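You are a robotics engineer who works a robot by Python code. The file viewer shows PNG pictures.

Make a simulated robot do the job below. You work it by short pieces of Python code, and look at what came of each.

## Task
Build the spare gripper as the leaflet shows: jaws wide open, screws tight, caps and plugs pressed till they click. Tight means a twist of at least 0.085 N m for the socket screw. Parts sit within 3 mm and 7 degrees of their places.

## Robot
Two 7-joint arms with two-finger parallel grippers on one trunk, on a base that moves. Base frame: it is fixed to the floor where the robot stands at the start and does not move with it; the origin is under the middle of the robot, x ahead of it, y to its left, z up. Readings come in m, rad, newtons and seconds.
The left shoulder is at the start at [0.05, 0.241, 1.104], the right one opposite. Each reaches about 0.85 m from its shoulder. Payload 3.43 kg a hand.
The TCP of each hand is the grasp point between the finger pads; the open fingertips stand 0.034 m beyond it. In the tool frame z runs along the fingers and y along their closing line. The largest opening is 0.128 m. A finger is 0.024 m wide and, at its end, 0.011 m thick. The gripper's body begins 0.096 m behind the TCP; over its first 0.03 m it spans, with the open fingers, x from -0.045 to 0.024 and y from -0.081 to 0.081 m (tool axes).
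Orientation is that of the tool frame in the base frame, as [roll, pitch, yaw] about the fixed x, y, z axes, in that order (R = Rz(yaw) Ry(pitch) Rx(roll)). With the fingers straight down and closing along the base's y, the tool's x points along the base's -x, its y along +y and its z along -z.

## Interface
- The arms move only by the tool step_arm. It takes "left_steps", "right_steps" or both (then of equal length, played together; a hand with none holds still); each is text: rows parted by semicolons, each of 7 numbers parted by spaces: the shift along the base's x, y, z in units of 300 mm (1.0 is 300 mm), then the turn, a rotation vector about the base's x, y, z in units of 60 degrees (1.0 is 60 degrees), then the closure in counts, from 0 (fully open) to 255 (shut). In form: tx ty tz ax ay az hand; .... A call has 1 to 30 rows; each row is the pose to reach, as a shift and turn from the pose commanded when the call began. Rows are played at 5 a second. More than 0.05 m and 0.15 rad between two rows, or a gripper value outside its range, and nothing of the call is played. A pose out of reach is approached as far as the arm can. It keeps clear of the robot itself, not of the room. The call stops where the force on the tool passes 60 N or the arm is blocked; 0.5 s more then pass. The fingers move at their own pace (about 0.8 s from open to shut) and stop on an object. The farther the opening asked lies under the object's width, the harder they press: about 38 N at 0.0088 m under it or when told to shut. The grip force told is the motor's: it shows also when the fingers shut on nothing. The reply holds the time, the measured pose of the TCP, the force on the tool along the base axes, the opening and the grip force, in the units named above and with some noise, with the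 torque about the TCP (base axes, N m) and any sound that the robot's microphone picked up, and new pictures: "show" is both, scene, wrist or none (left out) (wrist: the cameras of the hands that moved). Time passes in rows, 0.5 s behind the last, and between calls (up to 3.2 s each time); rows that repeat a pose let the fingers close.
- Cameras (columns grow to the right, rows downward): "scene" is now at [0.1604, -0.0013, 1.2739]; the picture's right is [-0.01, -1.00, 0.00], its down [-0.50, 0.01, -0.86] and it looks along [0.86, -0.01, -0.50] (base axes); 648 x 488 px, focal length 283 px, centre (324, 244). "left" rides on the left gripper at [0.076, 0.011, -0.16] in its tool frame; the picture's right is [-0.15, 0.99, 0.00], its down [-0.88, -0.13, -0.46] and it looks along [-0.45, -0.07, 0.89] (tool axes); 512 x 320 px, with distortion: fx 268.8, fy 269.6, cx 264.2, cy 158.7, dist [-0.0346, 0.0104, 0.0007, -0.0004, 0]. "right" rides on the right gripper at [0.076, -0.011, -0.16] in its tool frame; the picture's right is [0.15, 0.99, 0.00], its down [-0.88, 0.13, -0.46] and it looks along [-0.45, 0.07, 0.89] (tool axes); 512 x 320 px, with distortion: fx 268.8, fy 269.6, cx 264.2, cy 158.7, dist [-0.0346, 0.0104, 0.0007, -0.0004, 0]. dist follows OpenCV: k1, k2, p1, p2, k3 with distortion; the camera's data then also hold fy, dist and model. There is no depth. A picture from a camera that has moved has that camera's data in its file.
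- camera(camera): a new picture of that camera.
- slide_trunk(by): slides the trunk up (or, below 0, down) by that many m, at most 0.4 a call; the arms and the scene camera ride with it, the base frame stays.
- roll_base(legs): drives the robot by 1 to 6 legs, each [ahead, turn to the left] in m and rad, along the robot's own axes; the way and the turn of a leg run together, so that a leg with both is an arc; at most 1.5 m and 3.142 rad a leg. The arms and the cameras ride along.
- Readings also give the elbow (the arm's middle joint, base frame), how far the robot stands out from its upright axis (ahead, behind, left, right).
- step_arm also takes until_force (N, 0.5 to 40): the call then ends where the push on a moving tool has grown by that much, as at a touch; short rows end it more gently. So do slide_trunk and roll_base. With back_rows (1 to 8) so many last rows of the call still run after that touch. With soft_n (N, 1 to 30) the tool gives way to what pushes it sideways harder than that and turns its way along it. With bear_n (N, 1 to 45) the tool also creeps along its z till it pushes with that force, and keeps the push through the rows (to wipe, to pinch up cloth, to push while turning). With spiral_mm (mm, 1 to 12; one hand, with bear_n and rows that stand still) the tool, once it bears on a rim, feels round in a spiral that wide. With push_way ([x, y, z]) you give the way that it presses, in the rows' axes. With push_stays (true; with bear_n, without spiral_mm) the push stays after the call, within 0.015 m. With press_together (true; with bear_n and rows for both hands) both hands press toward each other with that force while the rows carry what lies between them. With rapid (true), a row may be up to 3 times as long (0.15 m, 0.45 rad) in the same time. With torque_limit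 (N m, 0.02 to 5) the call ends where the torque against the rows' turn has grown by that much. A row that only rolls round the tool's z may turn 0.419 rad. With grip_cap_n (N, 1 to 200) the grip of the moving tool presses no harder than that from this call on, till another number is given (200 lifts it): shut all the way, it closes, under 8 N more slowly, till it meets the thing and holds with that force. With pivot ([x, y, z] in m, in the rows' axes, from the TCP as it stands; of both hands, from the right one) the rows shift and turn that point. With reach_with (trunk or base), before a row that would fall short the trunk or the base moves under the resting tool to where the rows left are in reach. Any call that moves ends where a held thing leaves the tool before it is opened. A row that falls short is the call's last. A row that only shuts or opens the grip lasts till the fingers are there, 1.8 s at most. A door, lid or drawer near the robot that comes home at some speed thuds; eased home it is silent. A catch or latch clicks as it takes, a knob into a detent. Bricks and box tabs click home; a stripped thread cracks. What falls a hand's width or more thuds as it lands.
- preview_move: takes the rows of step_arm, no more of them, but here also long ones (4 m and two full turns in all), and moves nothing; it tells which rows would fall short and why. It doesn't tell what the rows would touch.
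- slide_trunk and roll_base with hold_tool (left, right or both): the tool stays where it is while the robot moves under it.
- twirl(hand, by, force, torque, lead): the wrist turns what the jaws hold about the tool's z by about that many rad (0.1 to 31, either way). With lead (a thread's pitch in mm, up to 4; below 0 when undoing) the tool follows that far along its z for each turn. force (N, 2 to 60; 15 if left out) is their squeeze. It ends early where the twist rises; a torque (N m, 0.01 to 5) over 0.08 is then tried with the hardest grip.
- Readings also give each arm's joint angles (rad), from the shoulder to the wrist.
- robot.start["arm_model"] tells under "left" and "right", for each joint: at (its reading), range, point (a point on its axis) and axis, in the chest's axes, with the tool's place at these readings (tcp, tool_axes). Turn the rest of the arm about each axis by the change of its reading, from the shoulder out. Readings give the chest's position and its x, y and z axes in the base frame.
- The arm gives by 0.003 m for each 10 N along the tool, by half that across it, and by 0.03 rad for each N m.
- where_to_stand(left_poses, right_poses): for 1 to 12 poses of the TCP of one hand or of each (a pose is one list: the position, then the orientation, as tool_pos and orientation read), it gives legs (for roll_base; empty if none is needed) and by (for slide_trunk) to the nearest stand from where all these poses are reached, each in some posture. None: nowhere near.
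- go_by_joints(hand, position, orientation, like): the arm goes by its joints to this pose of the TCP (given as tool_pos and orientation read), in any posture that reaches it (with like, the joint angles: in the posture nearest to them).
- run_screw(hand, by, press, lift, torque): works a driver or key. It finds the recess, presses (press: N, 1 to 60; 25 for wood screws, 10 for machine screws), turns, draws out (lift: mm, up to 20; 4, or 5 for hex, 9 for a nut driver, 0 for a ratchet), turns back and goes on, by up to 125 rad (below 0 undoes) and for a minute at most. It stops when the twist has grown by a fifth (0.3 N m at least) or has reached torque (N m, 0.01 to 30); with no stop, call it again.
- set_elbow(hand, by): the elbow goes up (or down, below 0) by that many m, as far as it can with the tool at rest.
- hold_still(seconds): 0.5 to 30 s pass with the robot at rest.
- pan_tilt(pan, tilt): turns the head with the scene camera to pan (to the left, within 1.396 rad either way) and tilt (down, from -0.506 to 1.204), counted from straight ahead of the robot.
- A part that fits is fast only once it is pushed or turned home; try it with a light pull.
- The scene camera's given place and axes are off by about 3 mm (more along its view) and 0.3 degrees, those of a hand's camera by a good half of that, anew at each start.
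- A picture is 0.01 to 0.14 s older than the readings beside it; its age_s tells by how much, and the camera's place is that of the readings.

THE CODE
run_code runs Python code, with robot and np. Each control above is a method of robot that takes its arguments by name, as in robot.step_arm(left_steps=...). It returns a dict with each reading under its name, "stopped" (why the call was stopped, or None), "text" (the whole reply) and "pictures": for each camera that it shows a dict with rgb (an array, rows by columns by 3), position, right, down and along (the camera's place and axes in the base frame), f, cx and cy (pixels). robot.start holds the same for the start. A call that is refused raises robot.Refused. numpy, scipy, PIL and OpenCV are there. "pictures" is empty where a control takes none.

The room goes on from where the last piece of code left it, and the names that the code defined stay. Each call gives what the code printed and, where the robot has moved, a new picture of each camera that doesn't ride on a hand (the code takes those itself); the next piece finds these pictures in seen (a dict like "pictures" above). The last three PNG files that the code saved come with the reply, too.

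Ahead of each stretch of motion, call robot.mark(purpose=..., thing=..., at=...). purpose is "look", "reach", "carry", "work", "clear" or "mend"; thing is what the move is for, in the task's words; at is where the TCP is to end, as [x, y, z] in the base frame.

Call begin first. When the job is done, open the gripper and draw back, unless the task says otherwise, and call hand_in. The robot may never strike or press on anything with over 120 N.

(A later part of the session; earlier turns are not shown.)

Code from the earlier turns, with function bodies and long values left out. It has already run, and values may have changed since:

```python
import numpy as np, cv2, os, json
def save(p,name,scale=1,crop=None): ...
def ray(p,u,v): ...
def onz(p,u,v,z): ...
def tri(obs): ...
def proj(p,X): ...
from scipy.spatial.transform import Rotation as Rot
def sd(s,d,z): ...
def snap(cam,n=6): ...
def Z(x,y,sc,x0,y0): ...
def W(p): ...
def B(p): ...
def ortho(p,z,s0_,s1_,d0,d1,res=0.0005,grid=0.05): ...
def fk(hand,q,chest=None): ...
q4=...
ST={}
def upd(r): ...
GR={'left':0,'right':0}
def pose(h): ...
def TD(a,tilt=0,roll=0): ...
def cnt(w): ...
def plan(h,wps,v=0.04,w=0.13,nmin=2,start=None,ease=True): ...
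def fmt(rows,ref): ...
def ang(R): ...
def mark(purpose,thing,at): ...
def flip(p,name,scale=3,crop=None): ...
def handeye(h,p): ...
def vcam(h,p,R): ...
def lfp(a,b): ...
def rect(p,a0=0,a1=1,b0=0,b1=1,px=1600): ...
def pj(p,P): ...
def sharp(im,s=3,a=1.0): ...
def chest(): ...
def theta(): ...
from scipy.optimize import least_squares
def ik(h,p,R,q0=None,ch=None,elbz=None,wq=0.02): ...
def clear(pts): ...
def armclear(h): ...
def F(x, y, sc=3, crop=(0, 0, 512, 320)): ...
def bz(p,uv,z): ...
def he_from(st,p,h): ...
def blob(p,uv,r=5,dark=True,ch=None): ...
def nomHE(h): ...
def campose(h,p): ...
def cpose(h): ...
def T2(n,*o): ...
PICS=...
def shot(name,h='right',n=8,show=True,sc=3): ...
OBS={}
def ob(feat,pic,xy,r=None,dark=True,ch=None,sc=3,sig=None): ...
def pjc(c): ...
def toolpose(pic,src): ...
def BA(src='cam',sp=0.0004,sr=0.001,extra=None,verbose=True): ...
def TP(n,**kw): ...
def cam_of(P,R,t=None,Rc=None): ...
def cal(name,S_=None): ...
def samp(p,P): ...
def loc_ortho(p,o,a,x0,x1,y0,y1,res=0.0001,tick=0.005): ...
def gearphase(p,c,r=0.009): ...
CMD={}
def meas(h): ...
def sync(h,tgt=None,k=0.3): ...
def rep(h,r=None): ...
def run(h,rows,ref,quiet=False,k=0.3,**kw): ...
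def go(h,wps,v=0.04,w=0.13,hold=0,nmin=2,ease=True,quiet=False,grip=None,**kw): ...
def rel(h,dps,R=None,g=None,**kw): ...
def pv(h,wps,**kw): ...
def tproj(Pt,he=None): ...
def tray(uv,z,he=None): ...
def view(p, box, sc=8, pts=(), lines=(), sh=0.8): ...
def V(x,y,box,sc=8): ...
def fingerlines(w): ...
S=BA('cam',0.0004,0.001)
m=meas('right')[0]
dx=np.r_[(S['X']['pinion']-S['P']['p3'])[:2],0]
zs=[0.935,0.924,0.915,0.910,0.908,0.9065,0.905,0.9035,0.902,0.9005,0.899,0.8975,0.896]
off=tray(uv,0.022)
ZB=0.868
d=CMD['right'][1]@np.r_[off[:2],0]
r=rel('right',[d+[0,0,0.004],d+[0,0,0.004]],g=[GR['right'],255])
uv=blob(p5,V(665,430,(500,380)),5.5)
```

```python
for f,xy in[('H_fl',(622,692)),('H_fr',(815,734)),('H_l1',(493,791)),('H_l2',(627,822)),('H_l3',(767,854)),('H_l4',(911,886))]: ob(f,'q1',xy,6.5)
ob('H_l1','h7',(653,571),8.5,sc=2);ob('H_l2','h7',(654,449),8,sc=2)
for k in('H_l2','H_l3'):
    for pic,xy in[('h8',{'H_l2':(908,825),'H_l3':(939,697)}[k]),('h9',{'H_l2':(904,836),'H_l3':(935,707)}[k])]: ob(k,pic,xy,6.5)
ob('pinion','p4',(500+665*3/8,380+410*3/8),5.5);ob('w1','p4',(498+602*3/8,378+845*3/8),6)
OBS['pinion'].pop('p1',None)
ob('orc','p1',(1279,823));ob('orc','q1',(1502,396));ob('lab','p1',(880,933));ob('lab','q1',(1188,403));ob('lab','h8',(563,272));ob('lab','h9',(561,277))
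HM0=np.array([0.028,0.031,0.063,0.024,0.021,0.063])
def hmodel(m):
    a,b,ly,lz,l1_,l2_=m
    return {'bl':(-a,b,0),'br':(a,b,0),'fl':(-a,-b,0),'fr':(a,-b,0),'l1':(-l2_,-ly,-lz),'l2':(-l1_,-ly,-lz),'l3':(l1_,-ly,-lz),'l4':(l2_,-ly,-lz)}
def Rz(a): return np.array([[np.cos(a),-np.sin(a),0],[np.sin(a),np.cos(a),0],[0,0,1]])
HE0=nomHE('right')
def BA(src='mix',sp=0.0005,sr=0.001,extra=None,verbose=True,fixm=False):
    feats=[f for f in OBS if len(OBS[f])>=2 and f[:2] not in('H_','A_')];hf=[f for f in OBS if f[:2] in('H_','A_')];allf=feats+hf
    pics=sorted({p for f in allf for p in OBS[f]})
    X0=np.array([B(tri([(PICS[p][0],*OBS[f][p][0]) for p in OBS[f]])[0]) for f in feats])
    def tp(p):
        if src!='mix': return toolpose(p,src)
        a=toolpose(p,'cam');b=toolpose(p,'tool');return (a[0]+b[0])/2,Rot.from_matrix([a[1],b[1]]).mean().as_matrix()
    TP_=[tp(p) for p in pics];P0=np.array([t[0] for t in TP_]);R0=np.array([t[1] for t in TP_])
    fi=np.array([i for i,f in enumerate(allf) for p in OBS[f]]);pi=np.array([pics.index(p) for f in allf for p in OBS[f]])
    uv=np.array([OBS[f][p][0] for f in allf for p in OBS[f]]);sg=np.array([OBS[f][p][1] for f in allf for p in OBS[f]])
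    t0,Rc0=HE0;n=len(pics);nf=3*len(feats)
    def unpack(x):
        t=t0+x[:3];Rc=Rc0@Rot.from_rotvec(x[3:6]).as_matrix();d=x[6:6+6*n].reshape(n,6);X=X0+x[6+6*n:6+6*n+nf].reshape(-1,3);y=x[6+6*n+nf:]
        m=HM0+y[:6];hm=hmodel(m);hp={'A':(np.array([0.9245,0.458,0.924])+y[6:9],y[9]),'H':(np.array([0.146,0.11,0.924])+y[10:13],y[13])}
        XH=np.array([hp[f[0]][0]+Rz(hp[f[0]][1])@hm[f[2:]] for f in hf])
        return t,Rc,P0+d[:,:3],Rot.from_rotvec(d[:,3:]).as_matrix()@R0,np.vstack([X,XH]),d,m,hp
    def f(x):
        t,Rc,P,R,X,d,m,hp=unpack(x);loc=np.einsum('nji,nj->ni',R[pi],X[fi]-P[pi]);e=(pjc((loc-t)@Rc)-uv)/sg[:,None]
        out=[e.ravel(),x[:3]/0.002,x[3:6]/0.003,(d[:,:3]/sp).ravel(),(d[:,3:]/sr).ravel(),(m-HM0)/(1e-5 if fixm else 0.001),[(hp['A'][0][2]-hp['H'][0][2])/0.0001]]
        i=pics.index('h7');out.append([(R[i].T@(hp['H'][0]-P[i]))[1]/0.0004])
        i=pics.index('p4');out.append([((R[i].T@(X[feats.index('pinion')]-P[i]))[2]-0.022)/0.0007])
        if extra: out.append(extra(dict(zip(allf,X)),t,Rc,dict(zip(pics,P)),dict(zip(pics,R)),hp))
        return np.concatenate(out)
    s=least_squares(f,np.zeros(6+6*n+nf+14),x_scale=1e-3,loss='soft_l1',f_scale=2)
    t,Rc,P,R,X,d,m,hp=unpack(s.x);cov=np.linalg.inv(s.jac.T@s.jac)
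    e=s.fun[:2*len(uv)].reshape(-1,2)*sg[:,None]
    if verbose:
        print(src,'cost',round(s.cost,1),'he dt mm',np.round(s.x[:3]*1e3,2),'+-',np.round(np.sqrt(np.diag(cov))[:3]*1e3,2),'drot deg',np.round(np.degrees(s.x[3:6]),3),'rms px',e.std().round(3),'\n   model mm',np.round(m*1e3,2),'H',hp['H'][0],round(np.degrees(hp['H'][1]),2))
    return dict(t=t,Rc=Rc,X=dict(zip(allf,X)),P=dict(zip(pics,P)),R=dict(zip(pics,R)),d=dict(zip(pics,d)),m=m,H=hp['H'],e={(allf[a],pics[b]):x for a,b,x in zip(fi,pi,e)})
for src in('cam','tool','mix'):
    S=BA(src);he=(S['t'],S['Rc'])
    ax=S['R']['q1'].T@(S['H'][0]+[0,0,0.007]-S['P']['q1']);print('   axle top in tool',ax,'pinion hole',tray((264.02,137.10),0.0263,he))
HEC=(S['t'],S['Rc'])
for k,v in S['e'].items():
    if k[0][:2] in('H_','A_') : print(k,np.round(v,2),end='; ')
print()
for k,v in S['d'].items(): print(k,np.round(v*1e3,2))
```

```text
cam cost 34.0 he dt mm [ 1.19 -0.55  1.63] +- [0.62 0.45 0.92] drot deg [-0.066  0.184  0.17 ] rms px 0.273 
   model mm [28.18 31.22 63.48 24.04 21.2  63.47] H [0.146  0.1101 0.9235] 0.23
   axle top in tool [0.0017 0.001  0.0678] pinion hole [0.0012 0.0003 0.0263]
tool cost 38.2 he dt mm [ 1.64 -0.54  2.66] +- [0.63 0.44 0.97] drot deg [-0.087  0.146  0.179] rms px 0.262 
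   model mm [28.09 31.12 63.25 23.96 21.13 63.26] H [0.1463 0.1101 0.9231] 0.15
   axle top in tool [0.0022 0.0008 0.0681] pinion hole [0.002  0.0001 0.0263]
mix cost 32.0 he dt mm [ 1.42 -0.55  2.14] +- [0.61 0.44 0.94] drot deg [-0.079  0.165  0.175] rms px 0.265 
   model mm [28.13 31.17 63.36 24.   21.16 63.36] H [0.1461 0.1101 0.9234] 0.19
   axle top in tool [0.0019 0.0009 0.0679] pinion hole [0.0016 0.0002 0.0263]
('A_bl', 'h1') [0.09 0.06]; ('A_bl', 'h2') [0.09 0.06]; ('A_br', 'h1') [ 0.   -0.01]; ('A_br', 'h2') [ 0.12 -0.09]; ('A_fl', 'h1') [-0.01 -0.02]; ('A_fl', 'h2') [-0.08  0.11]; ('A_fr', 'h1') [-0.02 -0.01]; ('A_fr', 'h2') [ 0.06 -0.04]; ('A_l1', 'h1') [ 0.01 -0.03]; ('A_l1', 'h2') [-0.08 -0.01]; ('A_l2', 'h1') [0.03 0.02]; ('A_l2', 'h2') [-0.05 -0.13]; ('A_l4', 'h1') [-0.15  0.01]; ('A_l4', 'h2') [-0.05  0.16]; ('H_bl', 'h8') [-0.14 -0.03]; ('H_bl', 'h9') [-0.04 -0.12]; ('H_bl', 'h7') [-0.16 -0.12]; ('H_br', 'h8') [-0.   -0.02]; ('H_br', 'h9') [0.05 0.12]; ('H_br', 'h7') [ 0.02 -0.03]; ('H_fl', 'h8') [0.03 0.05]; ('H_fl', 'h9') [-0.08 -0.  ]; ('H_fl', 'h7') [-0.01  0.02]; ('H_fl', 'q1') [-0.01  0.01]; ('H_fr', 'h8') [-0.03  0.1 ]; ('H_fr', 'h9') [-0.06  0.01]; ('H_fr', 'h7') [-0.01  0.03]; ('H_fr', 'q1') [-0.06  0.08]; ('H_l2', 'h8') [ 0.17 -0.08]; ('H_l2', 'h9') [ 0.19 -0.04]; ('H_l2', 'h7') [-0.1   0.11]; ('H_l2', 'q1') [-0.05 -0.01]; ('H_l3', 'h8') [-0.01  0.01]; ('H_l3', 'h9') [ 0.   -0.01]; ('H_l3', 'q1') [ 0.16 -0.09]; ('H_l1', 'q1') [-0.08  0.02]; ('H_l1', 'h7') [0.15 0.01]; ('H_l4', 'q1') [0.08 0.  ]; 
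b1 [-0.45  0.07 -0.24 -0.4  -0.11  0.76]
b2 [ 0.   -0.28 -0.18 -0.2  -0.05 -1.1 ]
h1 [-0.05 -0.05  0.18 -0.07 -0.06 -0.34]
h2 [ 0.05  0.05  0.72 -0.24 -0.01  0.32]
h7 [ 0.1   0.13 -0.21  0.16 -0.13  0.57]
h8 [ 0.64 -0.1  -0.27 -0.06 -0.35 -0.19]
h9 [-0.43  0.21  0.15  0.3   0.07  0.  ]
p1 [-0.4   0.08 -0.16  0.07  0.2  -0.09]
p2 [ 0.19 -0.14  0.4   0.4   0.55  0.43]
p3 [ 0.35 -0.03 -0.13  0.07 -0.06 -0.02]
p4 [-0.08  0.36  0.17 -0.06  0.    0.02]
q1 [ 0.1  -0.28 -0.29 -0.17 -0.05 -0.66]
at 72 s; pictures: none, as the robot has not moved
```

```python
S=BA('mix',fixm=True);HEC=(S['t'],S['Rc']);HP,HY=S['H'];HR=Rz(HY);HMD={k:np.array(v) for k,v in hmodel(HM0).items()}
def Hw(v): return HP+HR@np.array(v,float)
def blobf(p,uv,r,dark=True,ch=None):
    u,v=uv;x0,y0=max(0,int(u-r-8)),max(0,int(v-r-8));sub={'rgb':p['rgb'][y0:int(v+r+9),x0:int(u+r+9)]}
    a,b=blob(sub,(u-x0,v-y0),r,dark,ch);return np.array([a+x0,b+y0])
def autoholes(name,P,R,use=None):
    p=PICS[name][0];out={}
    for k,v in HMD.items():
        if use is not None and k not in use: continue
        c=(R.T@(Hw(v)-P)-HEC[0])@HEC[1];uv=pjc(c);r=(0.0036 if k[0]=='l' else 0.0026)*269/c[2]+2.2
        if not(r+2<uv[0]<510-r and r+2<uv[1]<318-r): continue
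        try: b=blobf(p,uv,r)
        except Exception: continue
        if not np.all(np.isfinite(b)) or np.linalg.norm(b-uv)>4 or not(r+1<b[0]<510-r and r+1<b[1]<318-r): continue
        th=np.linspace(0,6.28,24);ring=p['rgb'][np.round(b[1]+(r+.7)*np.sin(th)).astype(int).clip(0,319),np.round(b[0]+(r+.7)*np.cos(th)).astype(int).clip(0,511)].astype(float)
        cen=p['rgb'][int(round(b[1])),int(round(b[0]))].astype(float)
        if (ring[:,0]-ring[:,2]).min()>35 and ring[:,0].min()>0.7*ring[:,0].max() and cen[0]<0.8*ring[:,0].mean(): out[k]=b
    return out
def locate(name,pts,uvs,P,R,sig=0.12,sp=0.0015,sr=0.001):
    pts=np.array(pts);uvs=np.array(uvs)
    def f(x):
        R2=Rot.from_rotvec(x[3:]).as_matrix()@R
        return np.r_[((pjc(((pts-P-x[:3])@R2-HEC[0])@HEC[1])-uvs)/np.reshape(sig,(-1,1))).ravel(),x[:3]/sp,x[3:]/sr]
    s=least_squares(f,np.zeros(6),x_scale=1e-3,loss='soft_l1',f_scale=2)
    return P+s.x[:3],Rot.from_rotvec(s.x[3:]).as_matrix()@R,s.x,s.fun[:2*len(pts)].reshape(-1,2)*np.reshape(sig,(-1,1))
def look(name,use=None,show=False,add=True,n=6):
    p=snap('right',n);PICS[name]=(p,dict(ST));globals()[name]=p;P,R=meas('right')
    o=autoholes(name,P,R,use)
    if show: flip(p,name+'.png',3)
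    if not o: print('no holes');return P,R
    if add:
        for k,b in o.items(): OBS.setdefault('H_'+k,{})[name]=(b,0.2)
    P2,R2,x,e=locate(name,[Hw(HMD[k]) for k in o],list(o.values()),P,R)
    print(name,list(o),'corr mm',np.round(x*1e3,2),'res %.2f'%np.abs(e).max(),'TCP in housing mm',np.round(HR.T@(P2-HP)*1e3,2),'z',np.round(R2[:,2],4))
    return P2,R2
def err(PR,part,target):
    """shift (bench frame) that brings the tool-frame point `part` to the housing-frame point `target`"""
    P,R=PR;e=Hw(target)-(P+R@np.array(part));print('   to go mm',np.round(e*1e3,2));return e
def line(d,step): 
    n=max(1,int(np.ceil(np.linalg.norm(d)/step-1e-6)));return [np.array(d)*(i+1)/n for i in range(n)]
PR=(S['P']['q1'],S['R']['q1'])
part=tray(blobf(q1,F(744,545),5.5),0.0263);print(part);part=tray((264.02,137.10),0.0263)+[0,0,0.012];print(part)
e=err(PR,part,[0,0,0.011])
r=rel('right',[e*0.4,e*0.8,e],R=TD(94))
PR=look('q2');e=err(PR,part,[0,0,0.007])
save(view(q2,(400,380,1100,900),6),'a.png')
```

```text
mix cost 33.5 he dt mm [ 1.16 -0.59  2.25] +- [0.53 0.42 0.92] drot deg [-0.087  0.193  0.173] rms px 0.271 
   model mm [28. 31. 63. 24. 21. 63.] H [0.1461 0.1101 0.9245] 0.2
[0.0008 0.0005 0.0263]
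[0.0014 0.0003 0.0383]
   to go mm [ -0.74  -0.85 -24.39]
right t 73.0 p [0.1475 0.1104 0.9728] az 93.86 z [-0.003 -0.004 -1.   ] F [-0.1  0.6 -0.7] M [-0.03 -0.01 -0.02] w 0.0155 g 38.1 q [ 0.96  1.63 -0.7   2.25 -1.38  1.74 -1.04]
q2 ['fl', 'fr', 'l1', 'l2', 'l3', 'l4'] corr mm [-0.33  0.25  0.13 -0.29  0.13 -0.66] res 0.25 TCP in housing mm [ 1.06  0.5  48.4 ] z [-0.0033 -0.004  -1.    ]
   to go mm [-0.74  1.04 -3.1 ]
at 73 s; pictures: scene, a.png
```

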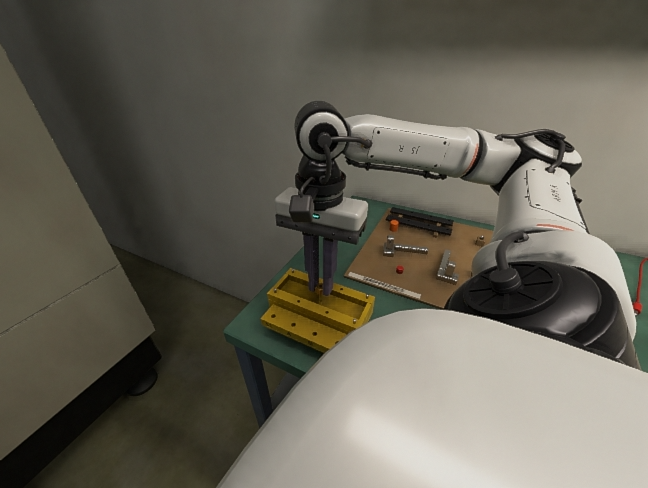

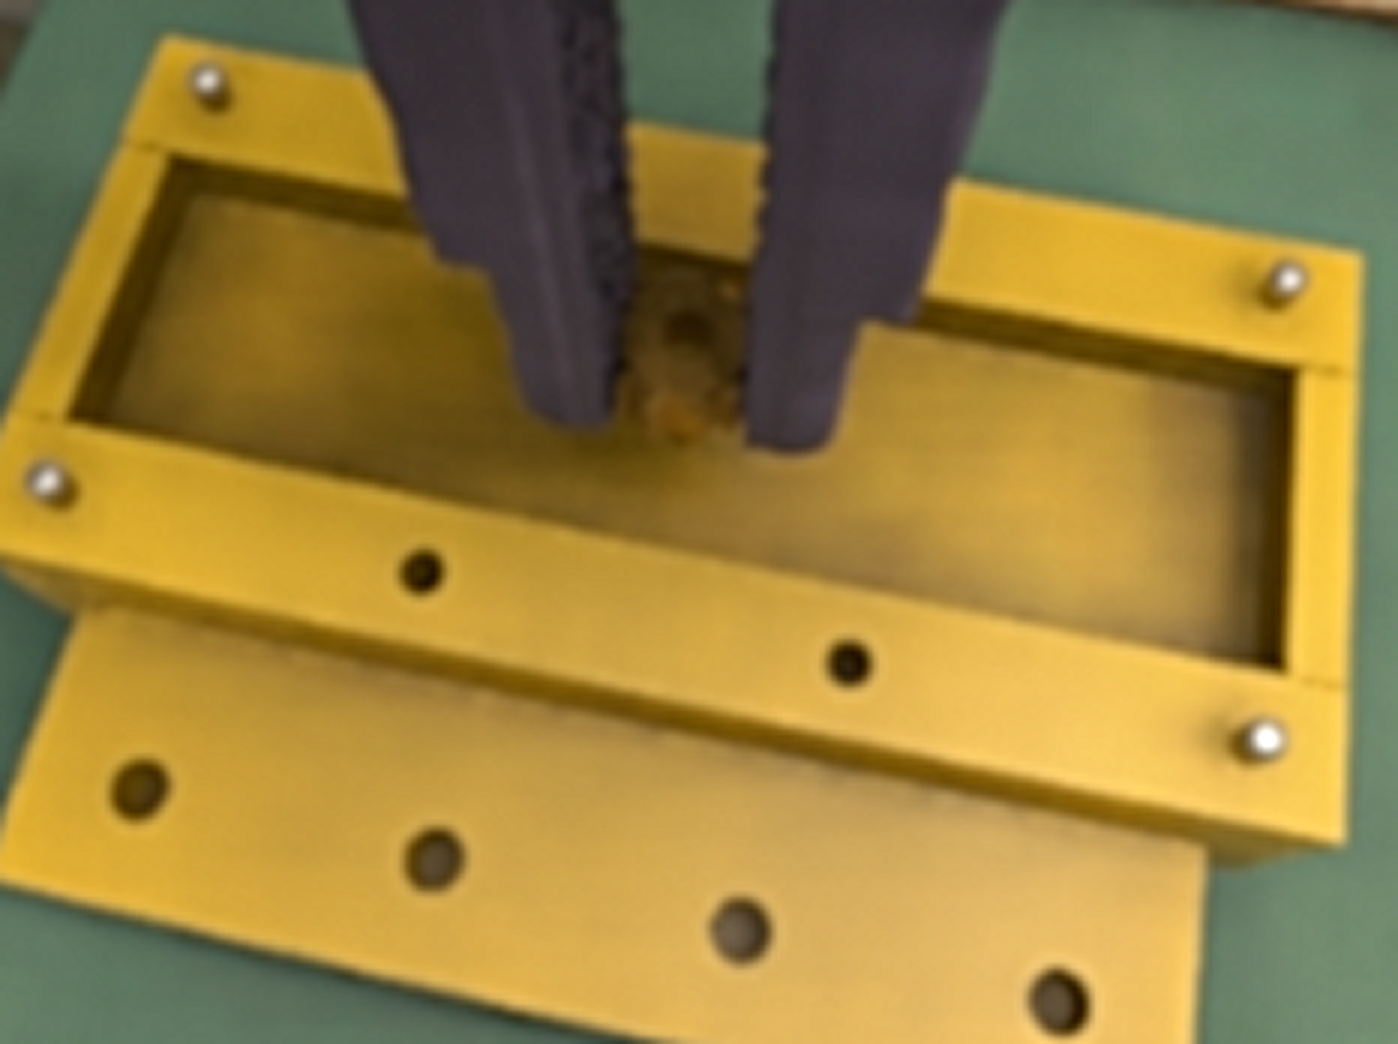

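```python
c=np.array([-0.0007,0.0008,0])
zs=[0.001,0.002,0.0035,0.005,0.0065,0.0085,0.011,0.014,0.017,0.0195,0.021,0.0225,0.024,0.0255]
r=rel('right',[c+[0,0,-z] for z in zs],until_force=4)
PR=look('q3');e=err(PR,part,[0,0,-0.012])
save(view(q3,(400,380,1100,900),6),'a.png')
```

```text
right t 76.1 p [0.1461 0.1107 0.9481] az 93.78 z [-0.007  0.003 -1.   ] F [-0.1  0.2 -0.2] M [0.02 0.04 0.  ] w 0.0155 g 38.9 q [ 0.91  1.66 -0.75  2.27 -1.44  1.66 -1.05]
q3 ['fl', 'fr', 'l1', 'l2', 'l3', 'l4'] corr mm [ 0.14  0.91  0.16 -0.35  0.07  0.17] res 0.46 TCP in housing mm [ 0.12  1.55 23.72] z [-0.0075  0.0026 -1.    ]
   to go mm [ 0.37 -0.26  2.58]
at 76 s; pictures: scene, a.png
```

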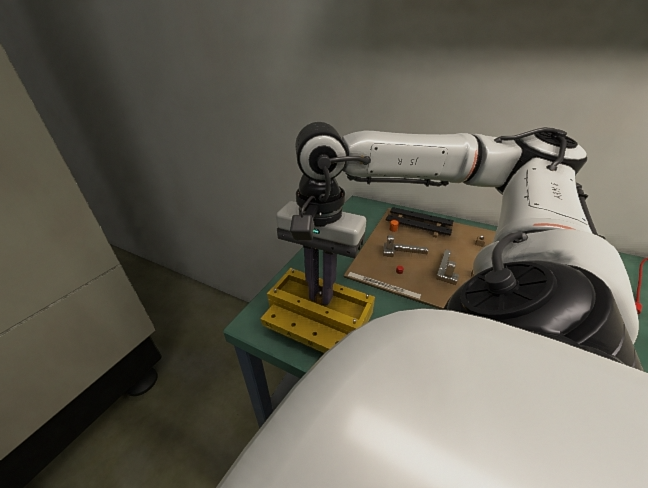

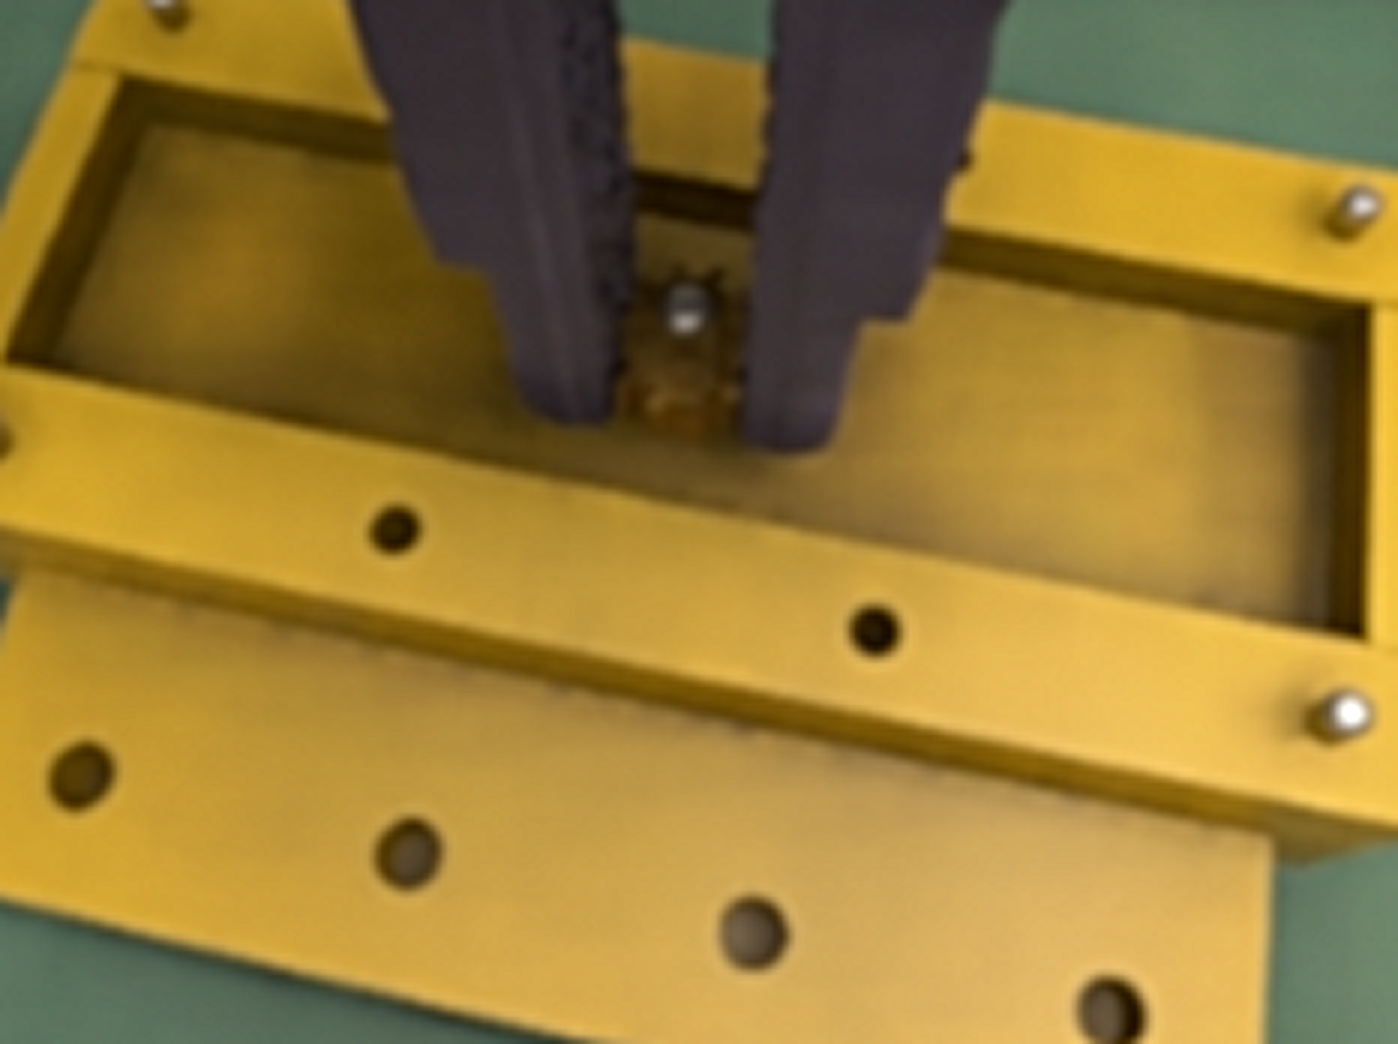

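```python
r=rel('right',[[0,0,-z] for z in(0.001,0.002,0.003,0.004,0.005,0.006)],until_force=2.5)
PR=look('q4',add=False);print('pinion bottom in housing',HR.T@(PR[0]+PR[1]@part-HP))
save(view(q4,(600,400,900,700),10),'a.png')
```

```text
right t 77.1 p [0.1461 0.1107 0.9481] az 93.78 z [-0.007  0.003 -1.   ] F [-0.3  0.   0.6] M [-0.   -0.03  0.02] w 0.0155 g 37.9 q [ 0.91  1.66 -0.75  2.27 -1.43  1.66 -1.05]
   >> stopped in row 2 (right hand): the force on the tool changed by as much as was asked; the commanded pose now lies on the row's line, as far along as the tool got
q4 ['fl', 'fr', 'l1', 'l2', 'l3', 'l4'] corr mm [ 0.16  0.97  0.04 -0.45  0.17  0.27] res 0.43 TCP in housing mm [ 0.18  1.58 23.63] z [-0.0074  0.0023 -1.    ]
pinion bottom in housing [-0.0003  0.0003 -0.0147]
at 77 s; pictures: scene, a.png
```

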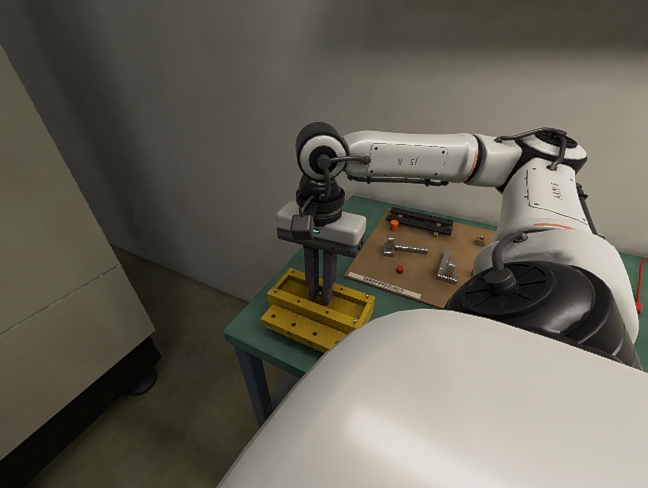

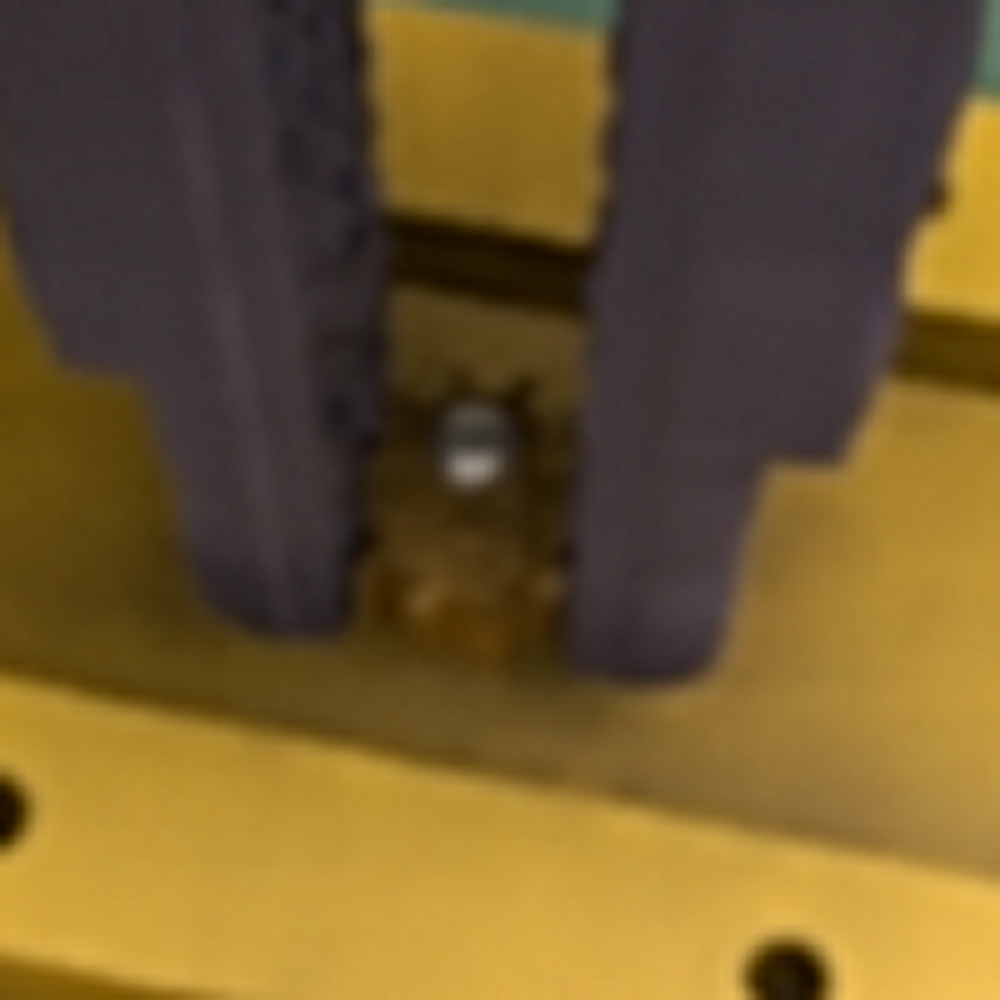

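```python
mark('clear','pinion',[0.146,0.12,1.0])
r=rel('right',[[0,0,0],[0,0,0.008],[0,0,0.025],[0,0.001,0.04]],g=[cnt(0.03),cnt(0.03),cnt(0.034),cnt(0.04)])
PR=look('q5');q5c=dict(cam_of(*PR),rgb=q5['rgb'])
print(gearphase(q5c,Hw([0,0,-0.002])))
save(loc_ortho(q5c,Hw([0,0,-0.002]),np.degrees(HY),-0.03,0.03,-0.025,0.025,res=0.00007),'a.png')
mark('reach','rack',[0.206,0.368,0.922])
go('right',[([0.165,0.20,1.0],None),([0.206,0.366,0.975],TD(103.5),cnt(0.045))])
shot('k1');
```

```text
right t 78.6 p [0.1462 0.1126 0.9891] az 93.83 z [-0.007  0.003 -1.   ] F [-0.  -0.1  0.2] M [ 0.04 -0.   -0.01] w 0.0406 g 0.1 q [ 0.98  1.61 -0.65  2.23 -1.36  1.81 -1.04]
q5 ['fl', 'fr', 'l1', 'l2', 'l3', 'l4'] corr mm [-0.19  0.13 -0.77 -0.27  0.19 -0.39] res 0.23 TCP in housing mm [-0.07  2.66 63.76] z [-0.0071  0.0031 -1.    ]
(np.float64(17.54205969980888), array([0.3, 2.2, 3.7, 0.9, 0.6]))
right t 80.9 p [0.204  0.3675 0.9747] az 103.86 z [ 0.    -0.007 -1.   ] F [-0.2 -0.3  0.2] M [ 0.01 -0.01 -0.02] w 0.0444 g 0.0 q [ 0.96  1.93 -0.96  1.55 -1.36  1.6  -2.19]
k1 cam-derived [0.204  0.3671 0.9746] az 103.87 [ 0.0003 -0.0075 -1.    ]
at 81 s; pictures: scene, a.png, k1.png
```

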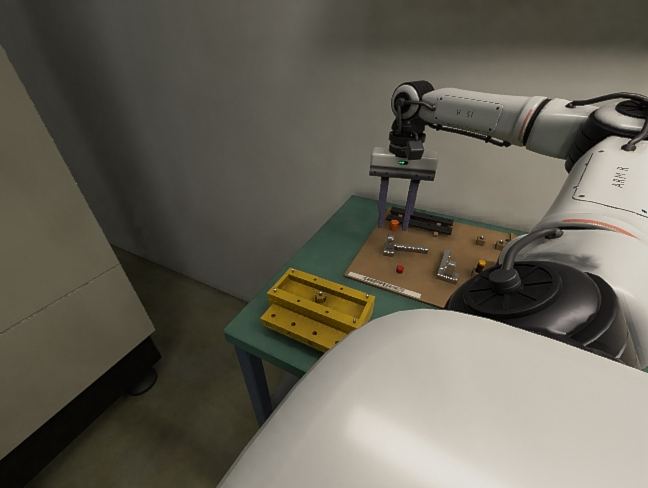

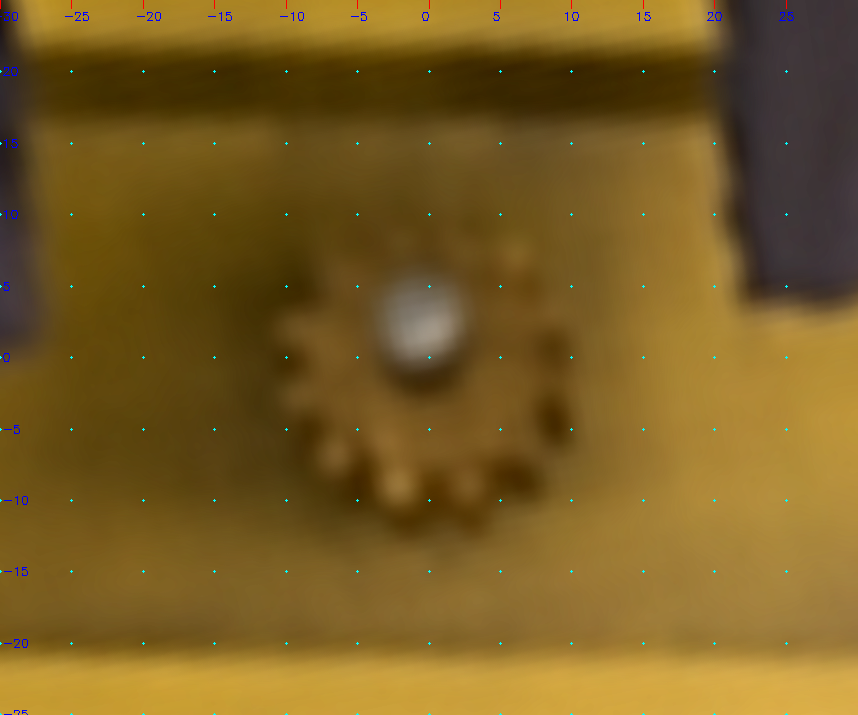

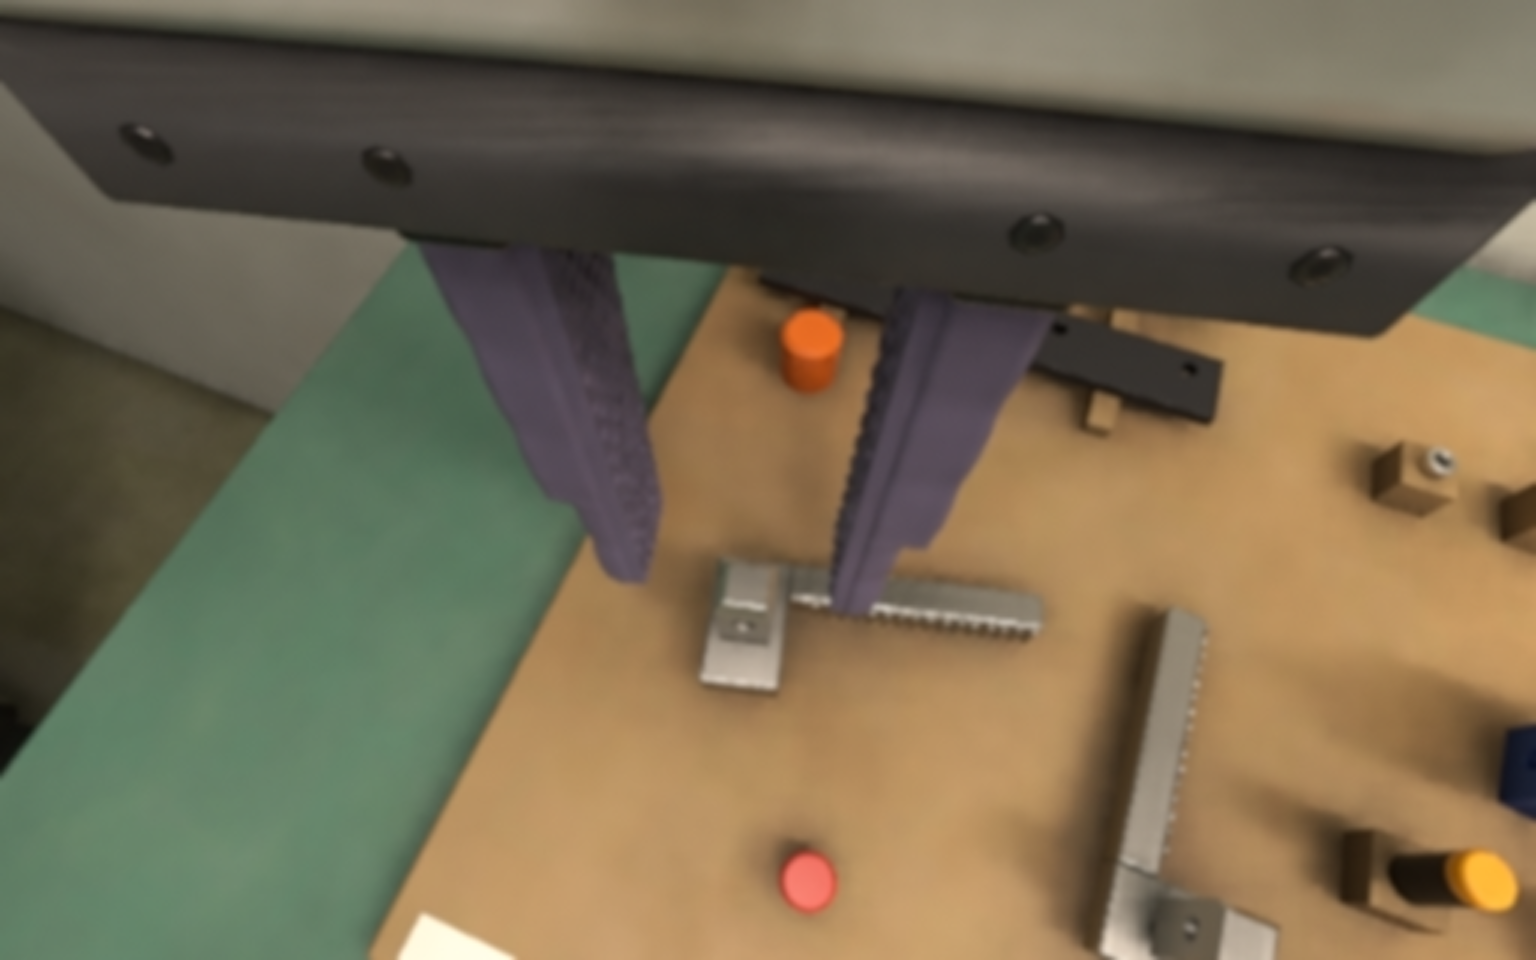

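```python
ob('cn4','k1',(1190,369),3.5,sig=0.3);ob('scr1','k1',(1441,462));ob('o1','k1',(1486,882));ob('red','k1',(808,882));OBS['red'].pop('h7',None)
ob('rA_tip','k1',(1040,597));ob('rA_tip','p1',(757,443));ob('rA_tip','p2',(143,540));ob('rA_tip','b1',(603,750))
ob('rA_fl','k1',(701,682));ob('rA_fl','p1',(489,652));ob('rA_fl','b1',(332,821))
ob('rA_fr','k1',(777,688));ob('rA_fr','p1',(564,629));ob('rA_fr','b1',(392,823))
ob('rA_hole','k1',(743,625));ob('rA_hole','p1',(498,582));ob('rA_hole','b1',(356,766));ob('rA_hole','h8',(206,353))
ob('rA_ptl','k1',(721,603));ob('rA_ptl','p1',(467,566));ob('rA_ptl','b1',(335,741))
ob('oc2','k1',(813,332));ob('oc2','b1',(472,573))
S=BA('mix',fixm=True);HEC=(S['t'],S['Rc']);HP,HY=S['H'];HR=Rz(HY)
for k in('rA_tip','rA_fl','rA_fr','rA_hole','rA_ptl','red','oc2','pinion','cn4','scr1'): print(k,S['X'][k])
save(np.vstack([loc_ortho(cal('k1'),[0.206,0.368,z],13.5,-0.03,0.10,-0.025,0.025) for z in(0.8815,0.912)]),'a.png')
```

```text
mix cost 61.5 he dt mm [ 0.72 -0.56  2.33] +- [0.42 0.34 0.84] drot deg [-0.035  0.162  0.254] rms px 0.29 
   model mm [28. 31. 63. 24. 21. 63.] H [0.1463 0.11   0.9244] 0.13
rA_tip [0.2911 0.4099 0.8829]
rA_fl [0.1983 0.3451 0.8779]
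rA_fr [0.2211 0.3526 0.8745]
rA_hole [0.207  0.3598 0.9031]
rA_ptl [0.2005 0.3608 0.9144]
red [0.2495 0.304  0.878 ]
oc2 [0.1877 0.4759 0.8909]
pinion [0.5181 0.4101 0.8802]
cn4 [0.3233 0.52   0.8828]
scr1 [0.4078 0.5065 0.89  ]
at 81 s; pictures: a.png
```

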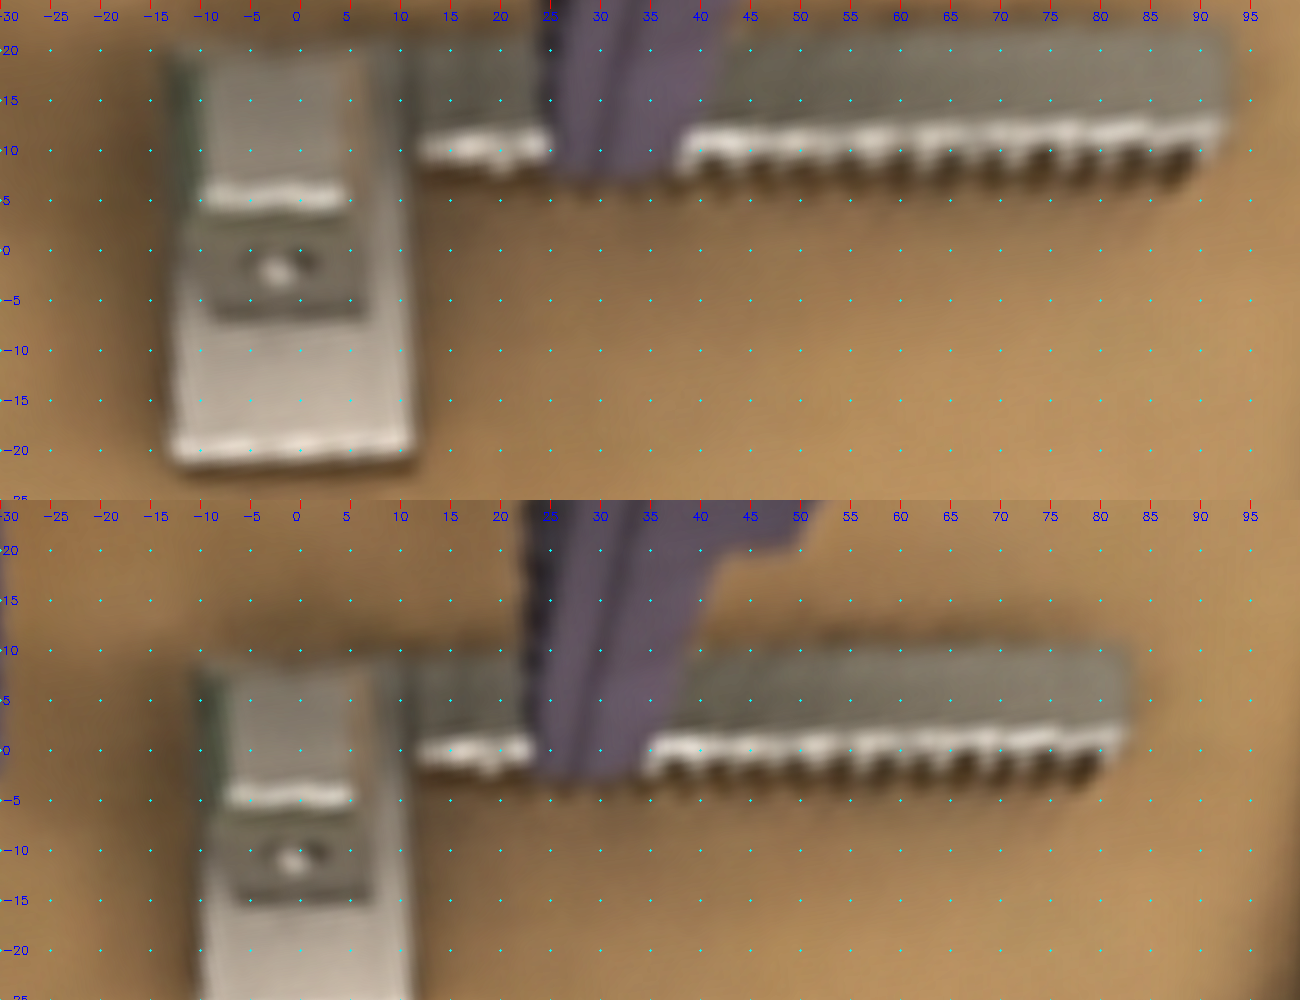

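```python
def toward(tgt,name=None,S_=None):
    """shift from where the tool is (by the fitted picture pose, else by readings) to tgt"""
    S_=S_ or S;P=S_['P'][name] if name in S_['P'] else meas('right')[0];return np.array(tgt)-P
d=toward([0.205,0.3677,0.922],'k1');print(d)
r=go('right',[(CMD['right'][0]+d,TD(104.8),cnt(0.03))],v=0.02,grip=255)
shot('k2',show=False)
def tortho(p,z,x0,x1,y0,y1,res=0.0001,tick=0.005,rgb=None):
    """top view in the tool frame at tool height z: picture right = -y(tool), picture up = -x(tool)"""
    c=dict(cam_of(np.zeros(3),TD(90)),rgb=p['rgb']);return loc_ortho(c,[0,0,-z],0,x0,x1,y0,y1,res,tick)
zt=meas('right')[0][2]-ZB;print(zt)
save(np.vstack([tortho(k2,zt-0.0135,-0.03,0.10,-0.028,0.028),tortho(k2,zt,-0.03,0.10,-0.028,0.028)]),'a.png')
```

```text
[ 0.0005  0.0005 -0.0526]
right t 82.8 p [0.2063 0.3667 0.9224] az 104.66 z [ 0.003  0.001 -1.   ] F [-0.  -0.3 -0.2] M [-0.04 -0.01  0.02] w 0.0159 g 37.4 q [ 0.94  1.94 -1.11  1.59 -1.36  1.43 -2.19]
k2 cam-derived [0.2058 0.3667 0.9226] az 104.67 [ 0.0041  0.0012 -1.    ]
0.05443247085122971
at 83 s; pictures: scene, a.png
```

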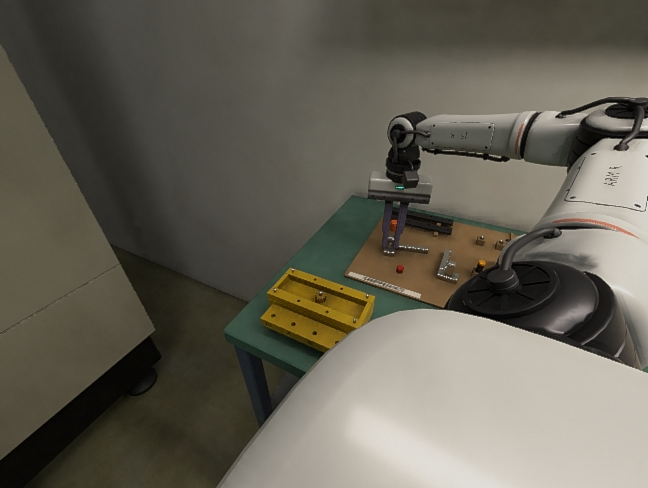

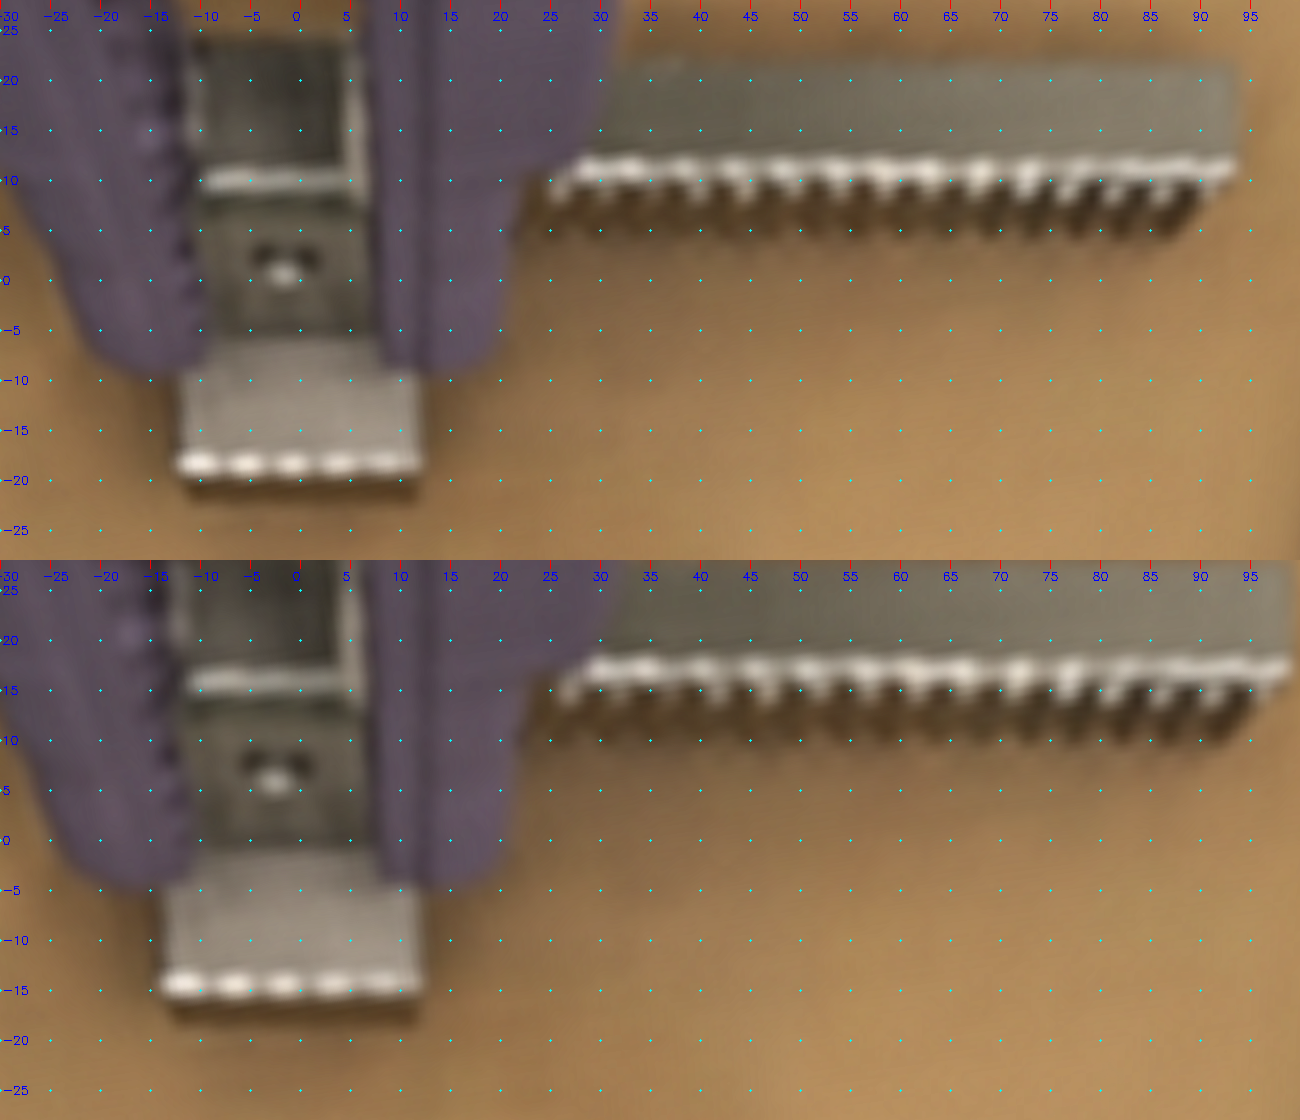

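```python
mark('carry','rack',Hw([-0.069,0,0.041]))
partA=np.array([-0.0022,0,0.055]);Rg=TD(90+np.degrees(HY)+0.2)
tgt=Hw([-0.0689,0,0.022])-Rg@partA
p0=CMD['right'][0]
go('right',[(p0+[0,-0.002,0.05],None),([0.14,0.24,1.015],None),(tgt,Rg)])
PR=look('k3',show=True);e=err(PR,partA,[-0.0689,0,0])
```

```text
right t 85.5 p [0.0773 0.1081 1.0022] az 90.36 z [ 0.003  0.001 -1.   ] F [-0.4 -0.3 -2.9] M [-0.03  0.04  0.  ] w 0.0159 g 38.5 q [ 1.22  1.3  -0.81  1.99 -1.48  2.   -0.96]
k3 ['fl', 'fr', 'l1', 'l2', 'l3', 'l4'] corr mm [-0.03 -0.34  0.31  0.11  0.18  0.14] res 0.19 TCP in housing mm [-68.95  -2.13  78.06] z [ 0.0024  0.0011 -1.    ]
   to go mm [ -0.07  -0.13 -23.06]
at 85 s; pictures: scene, k3.png
```

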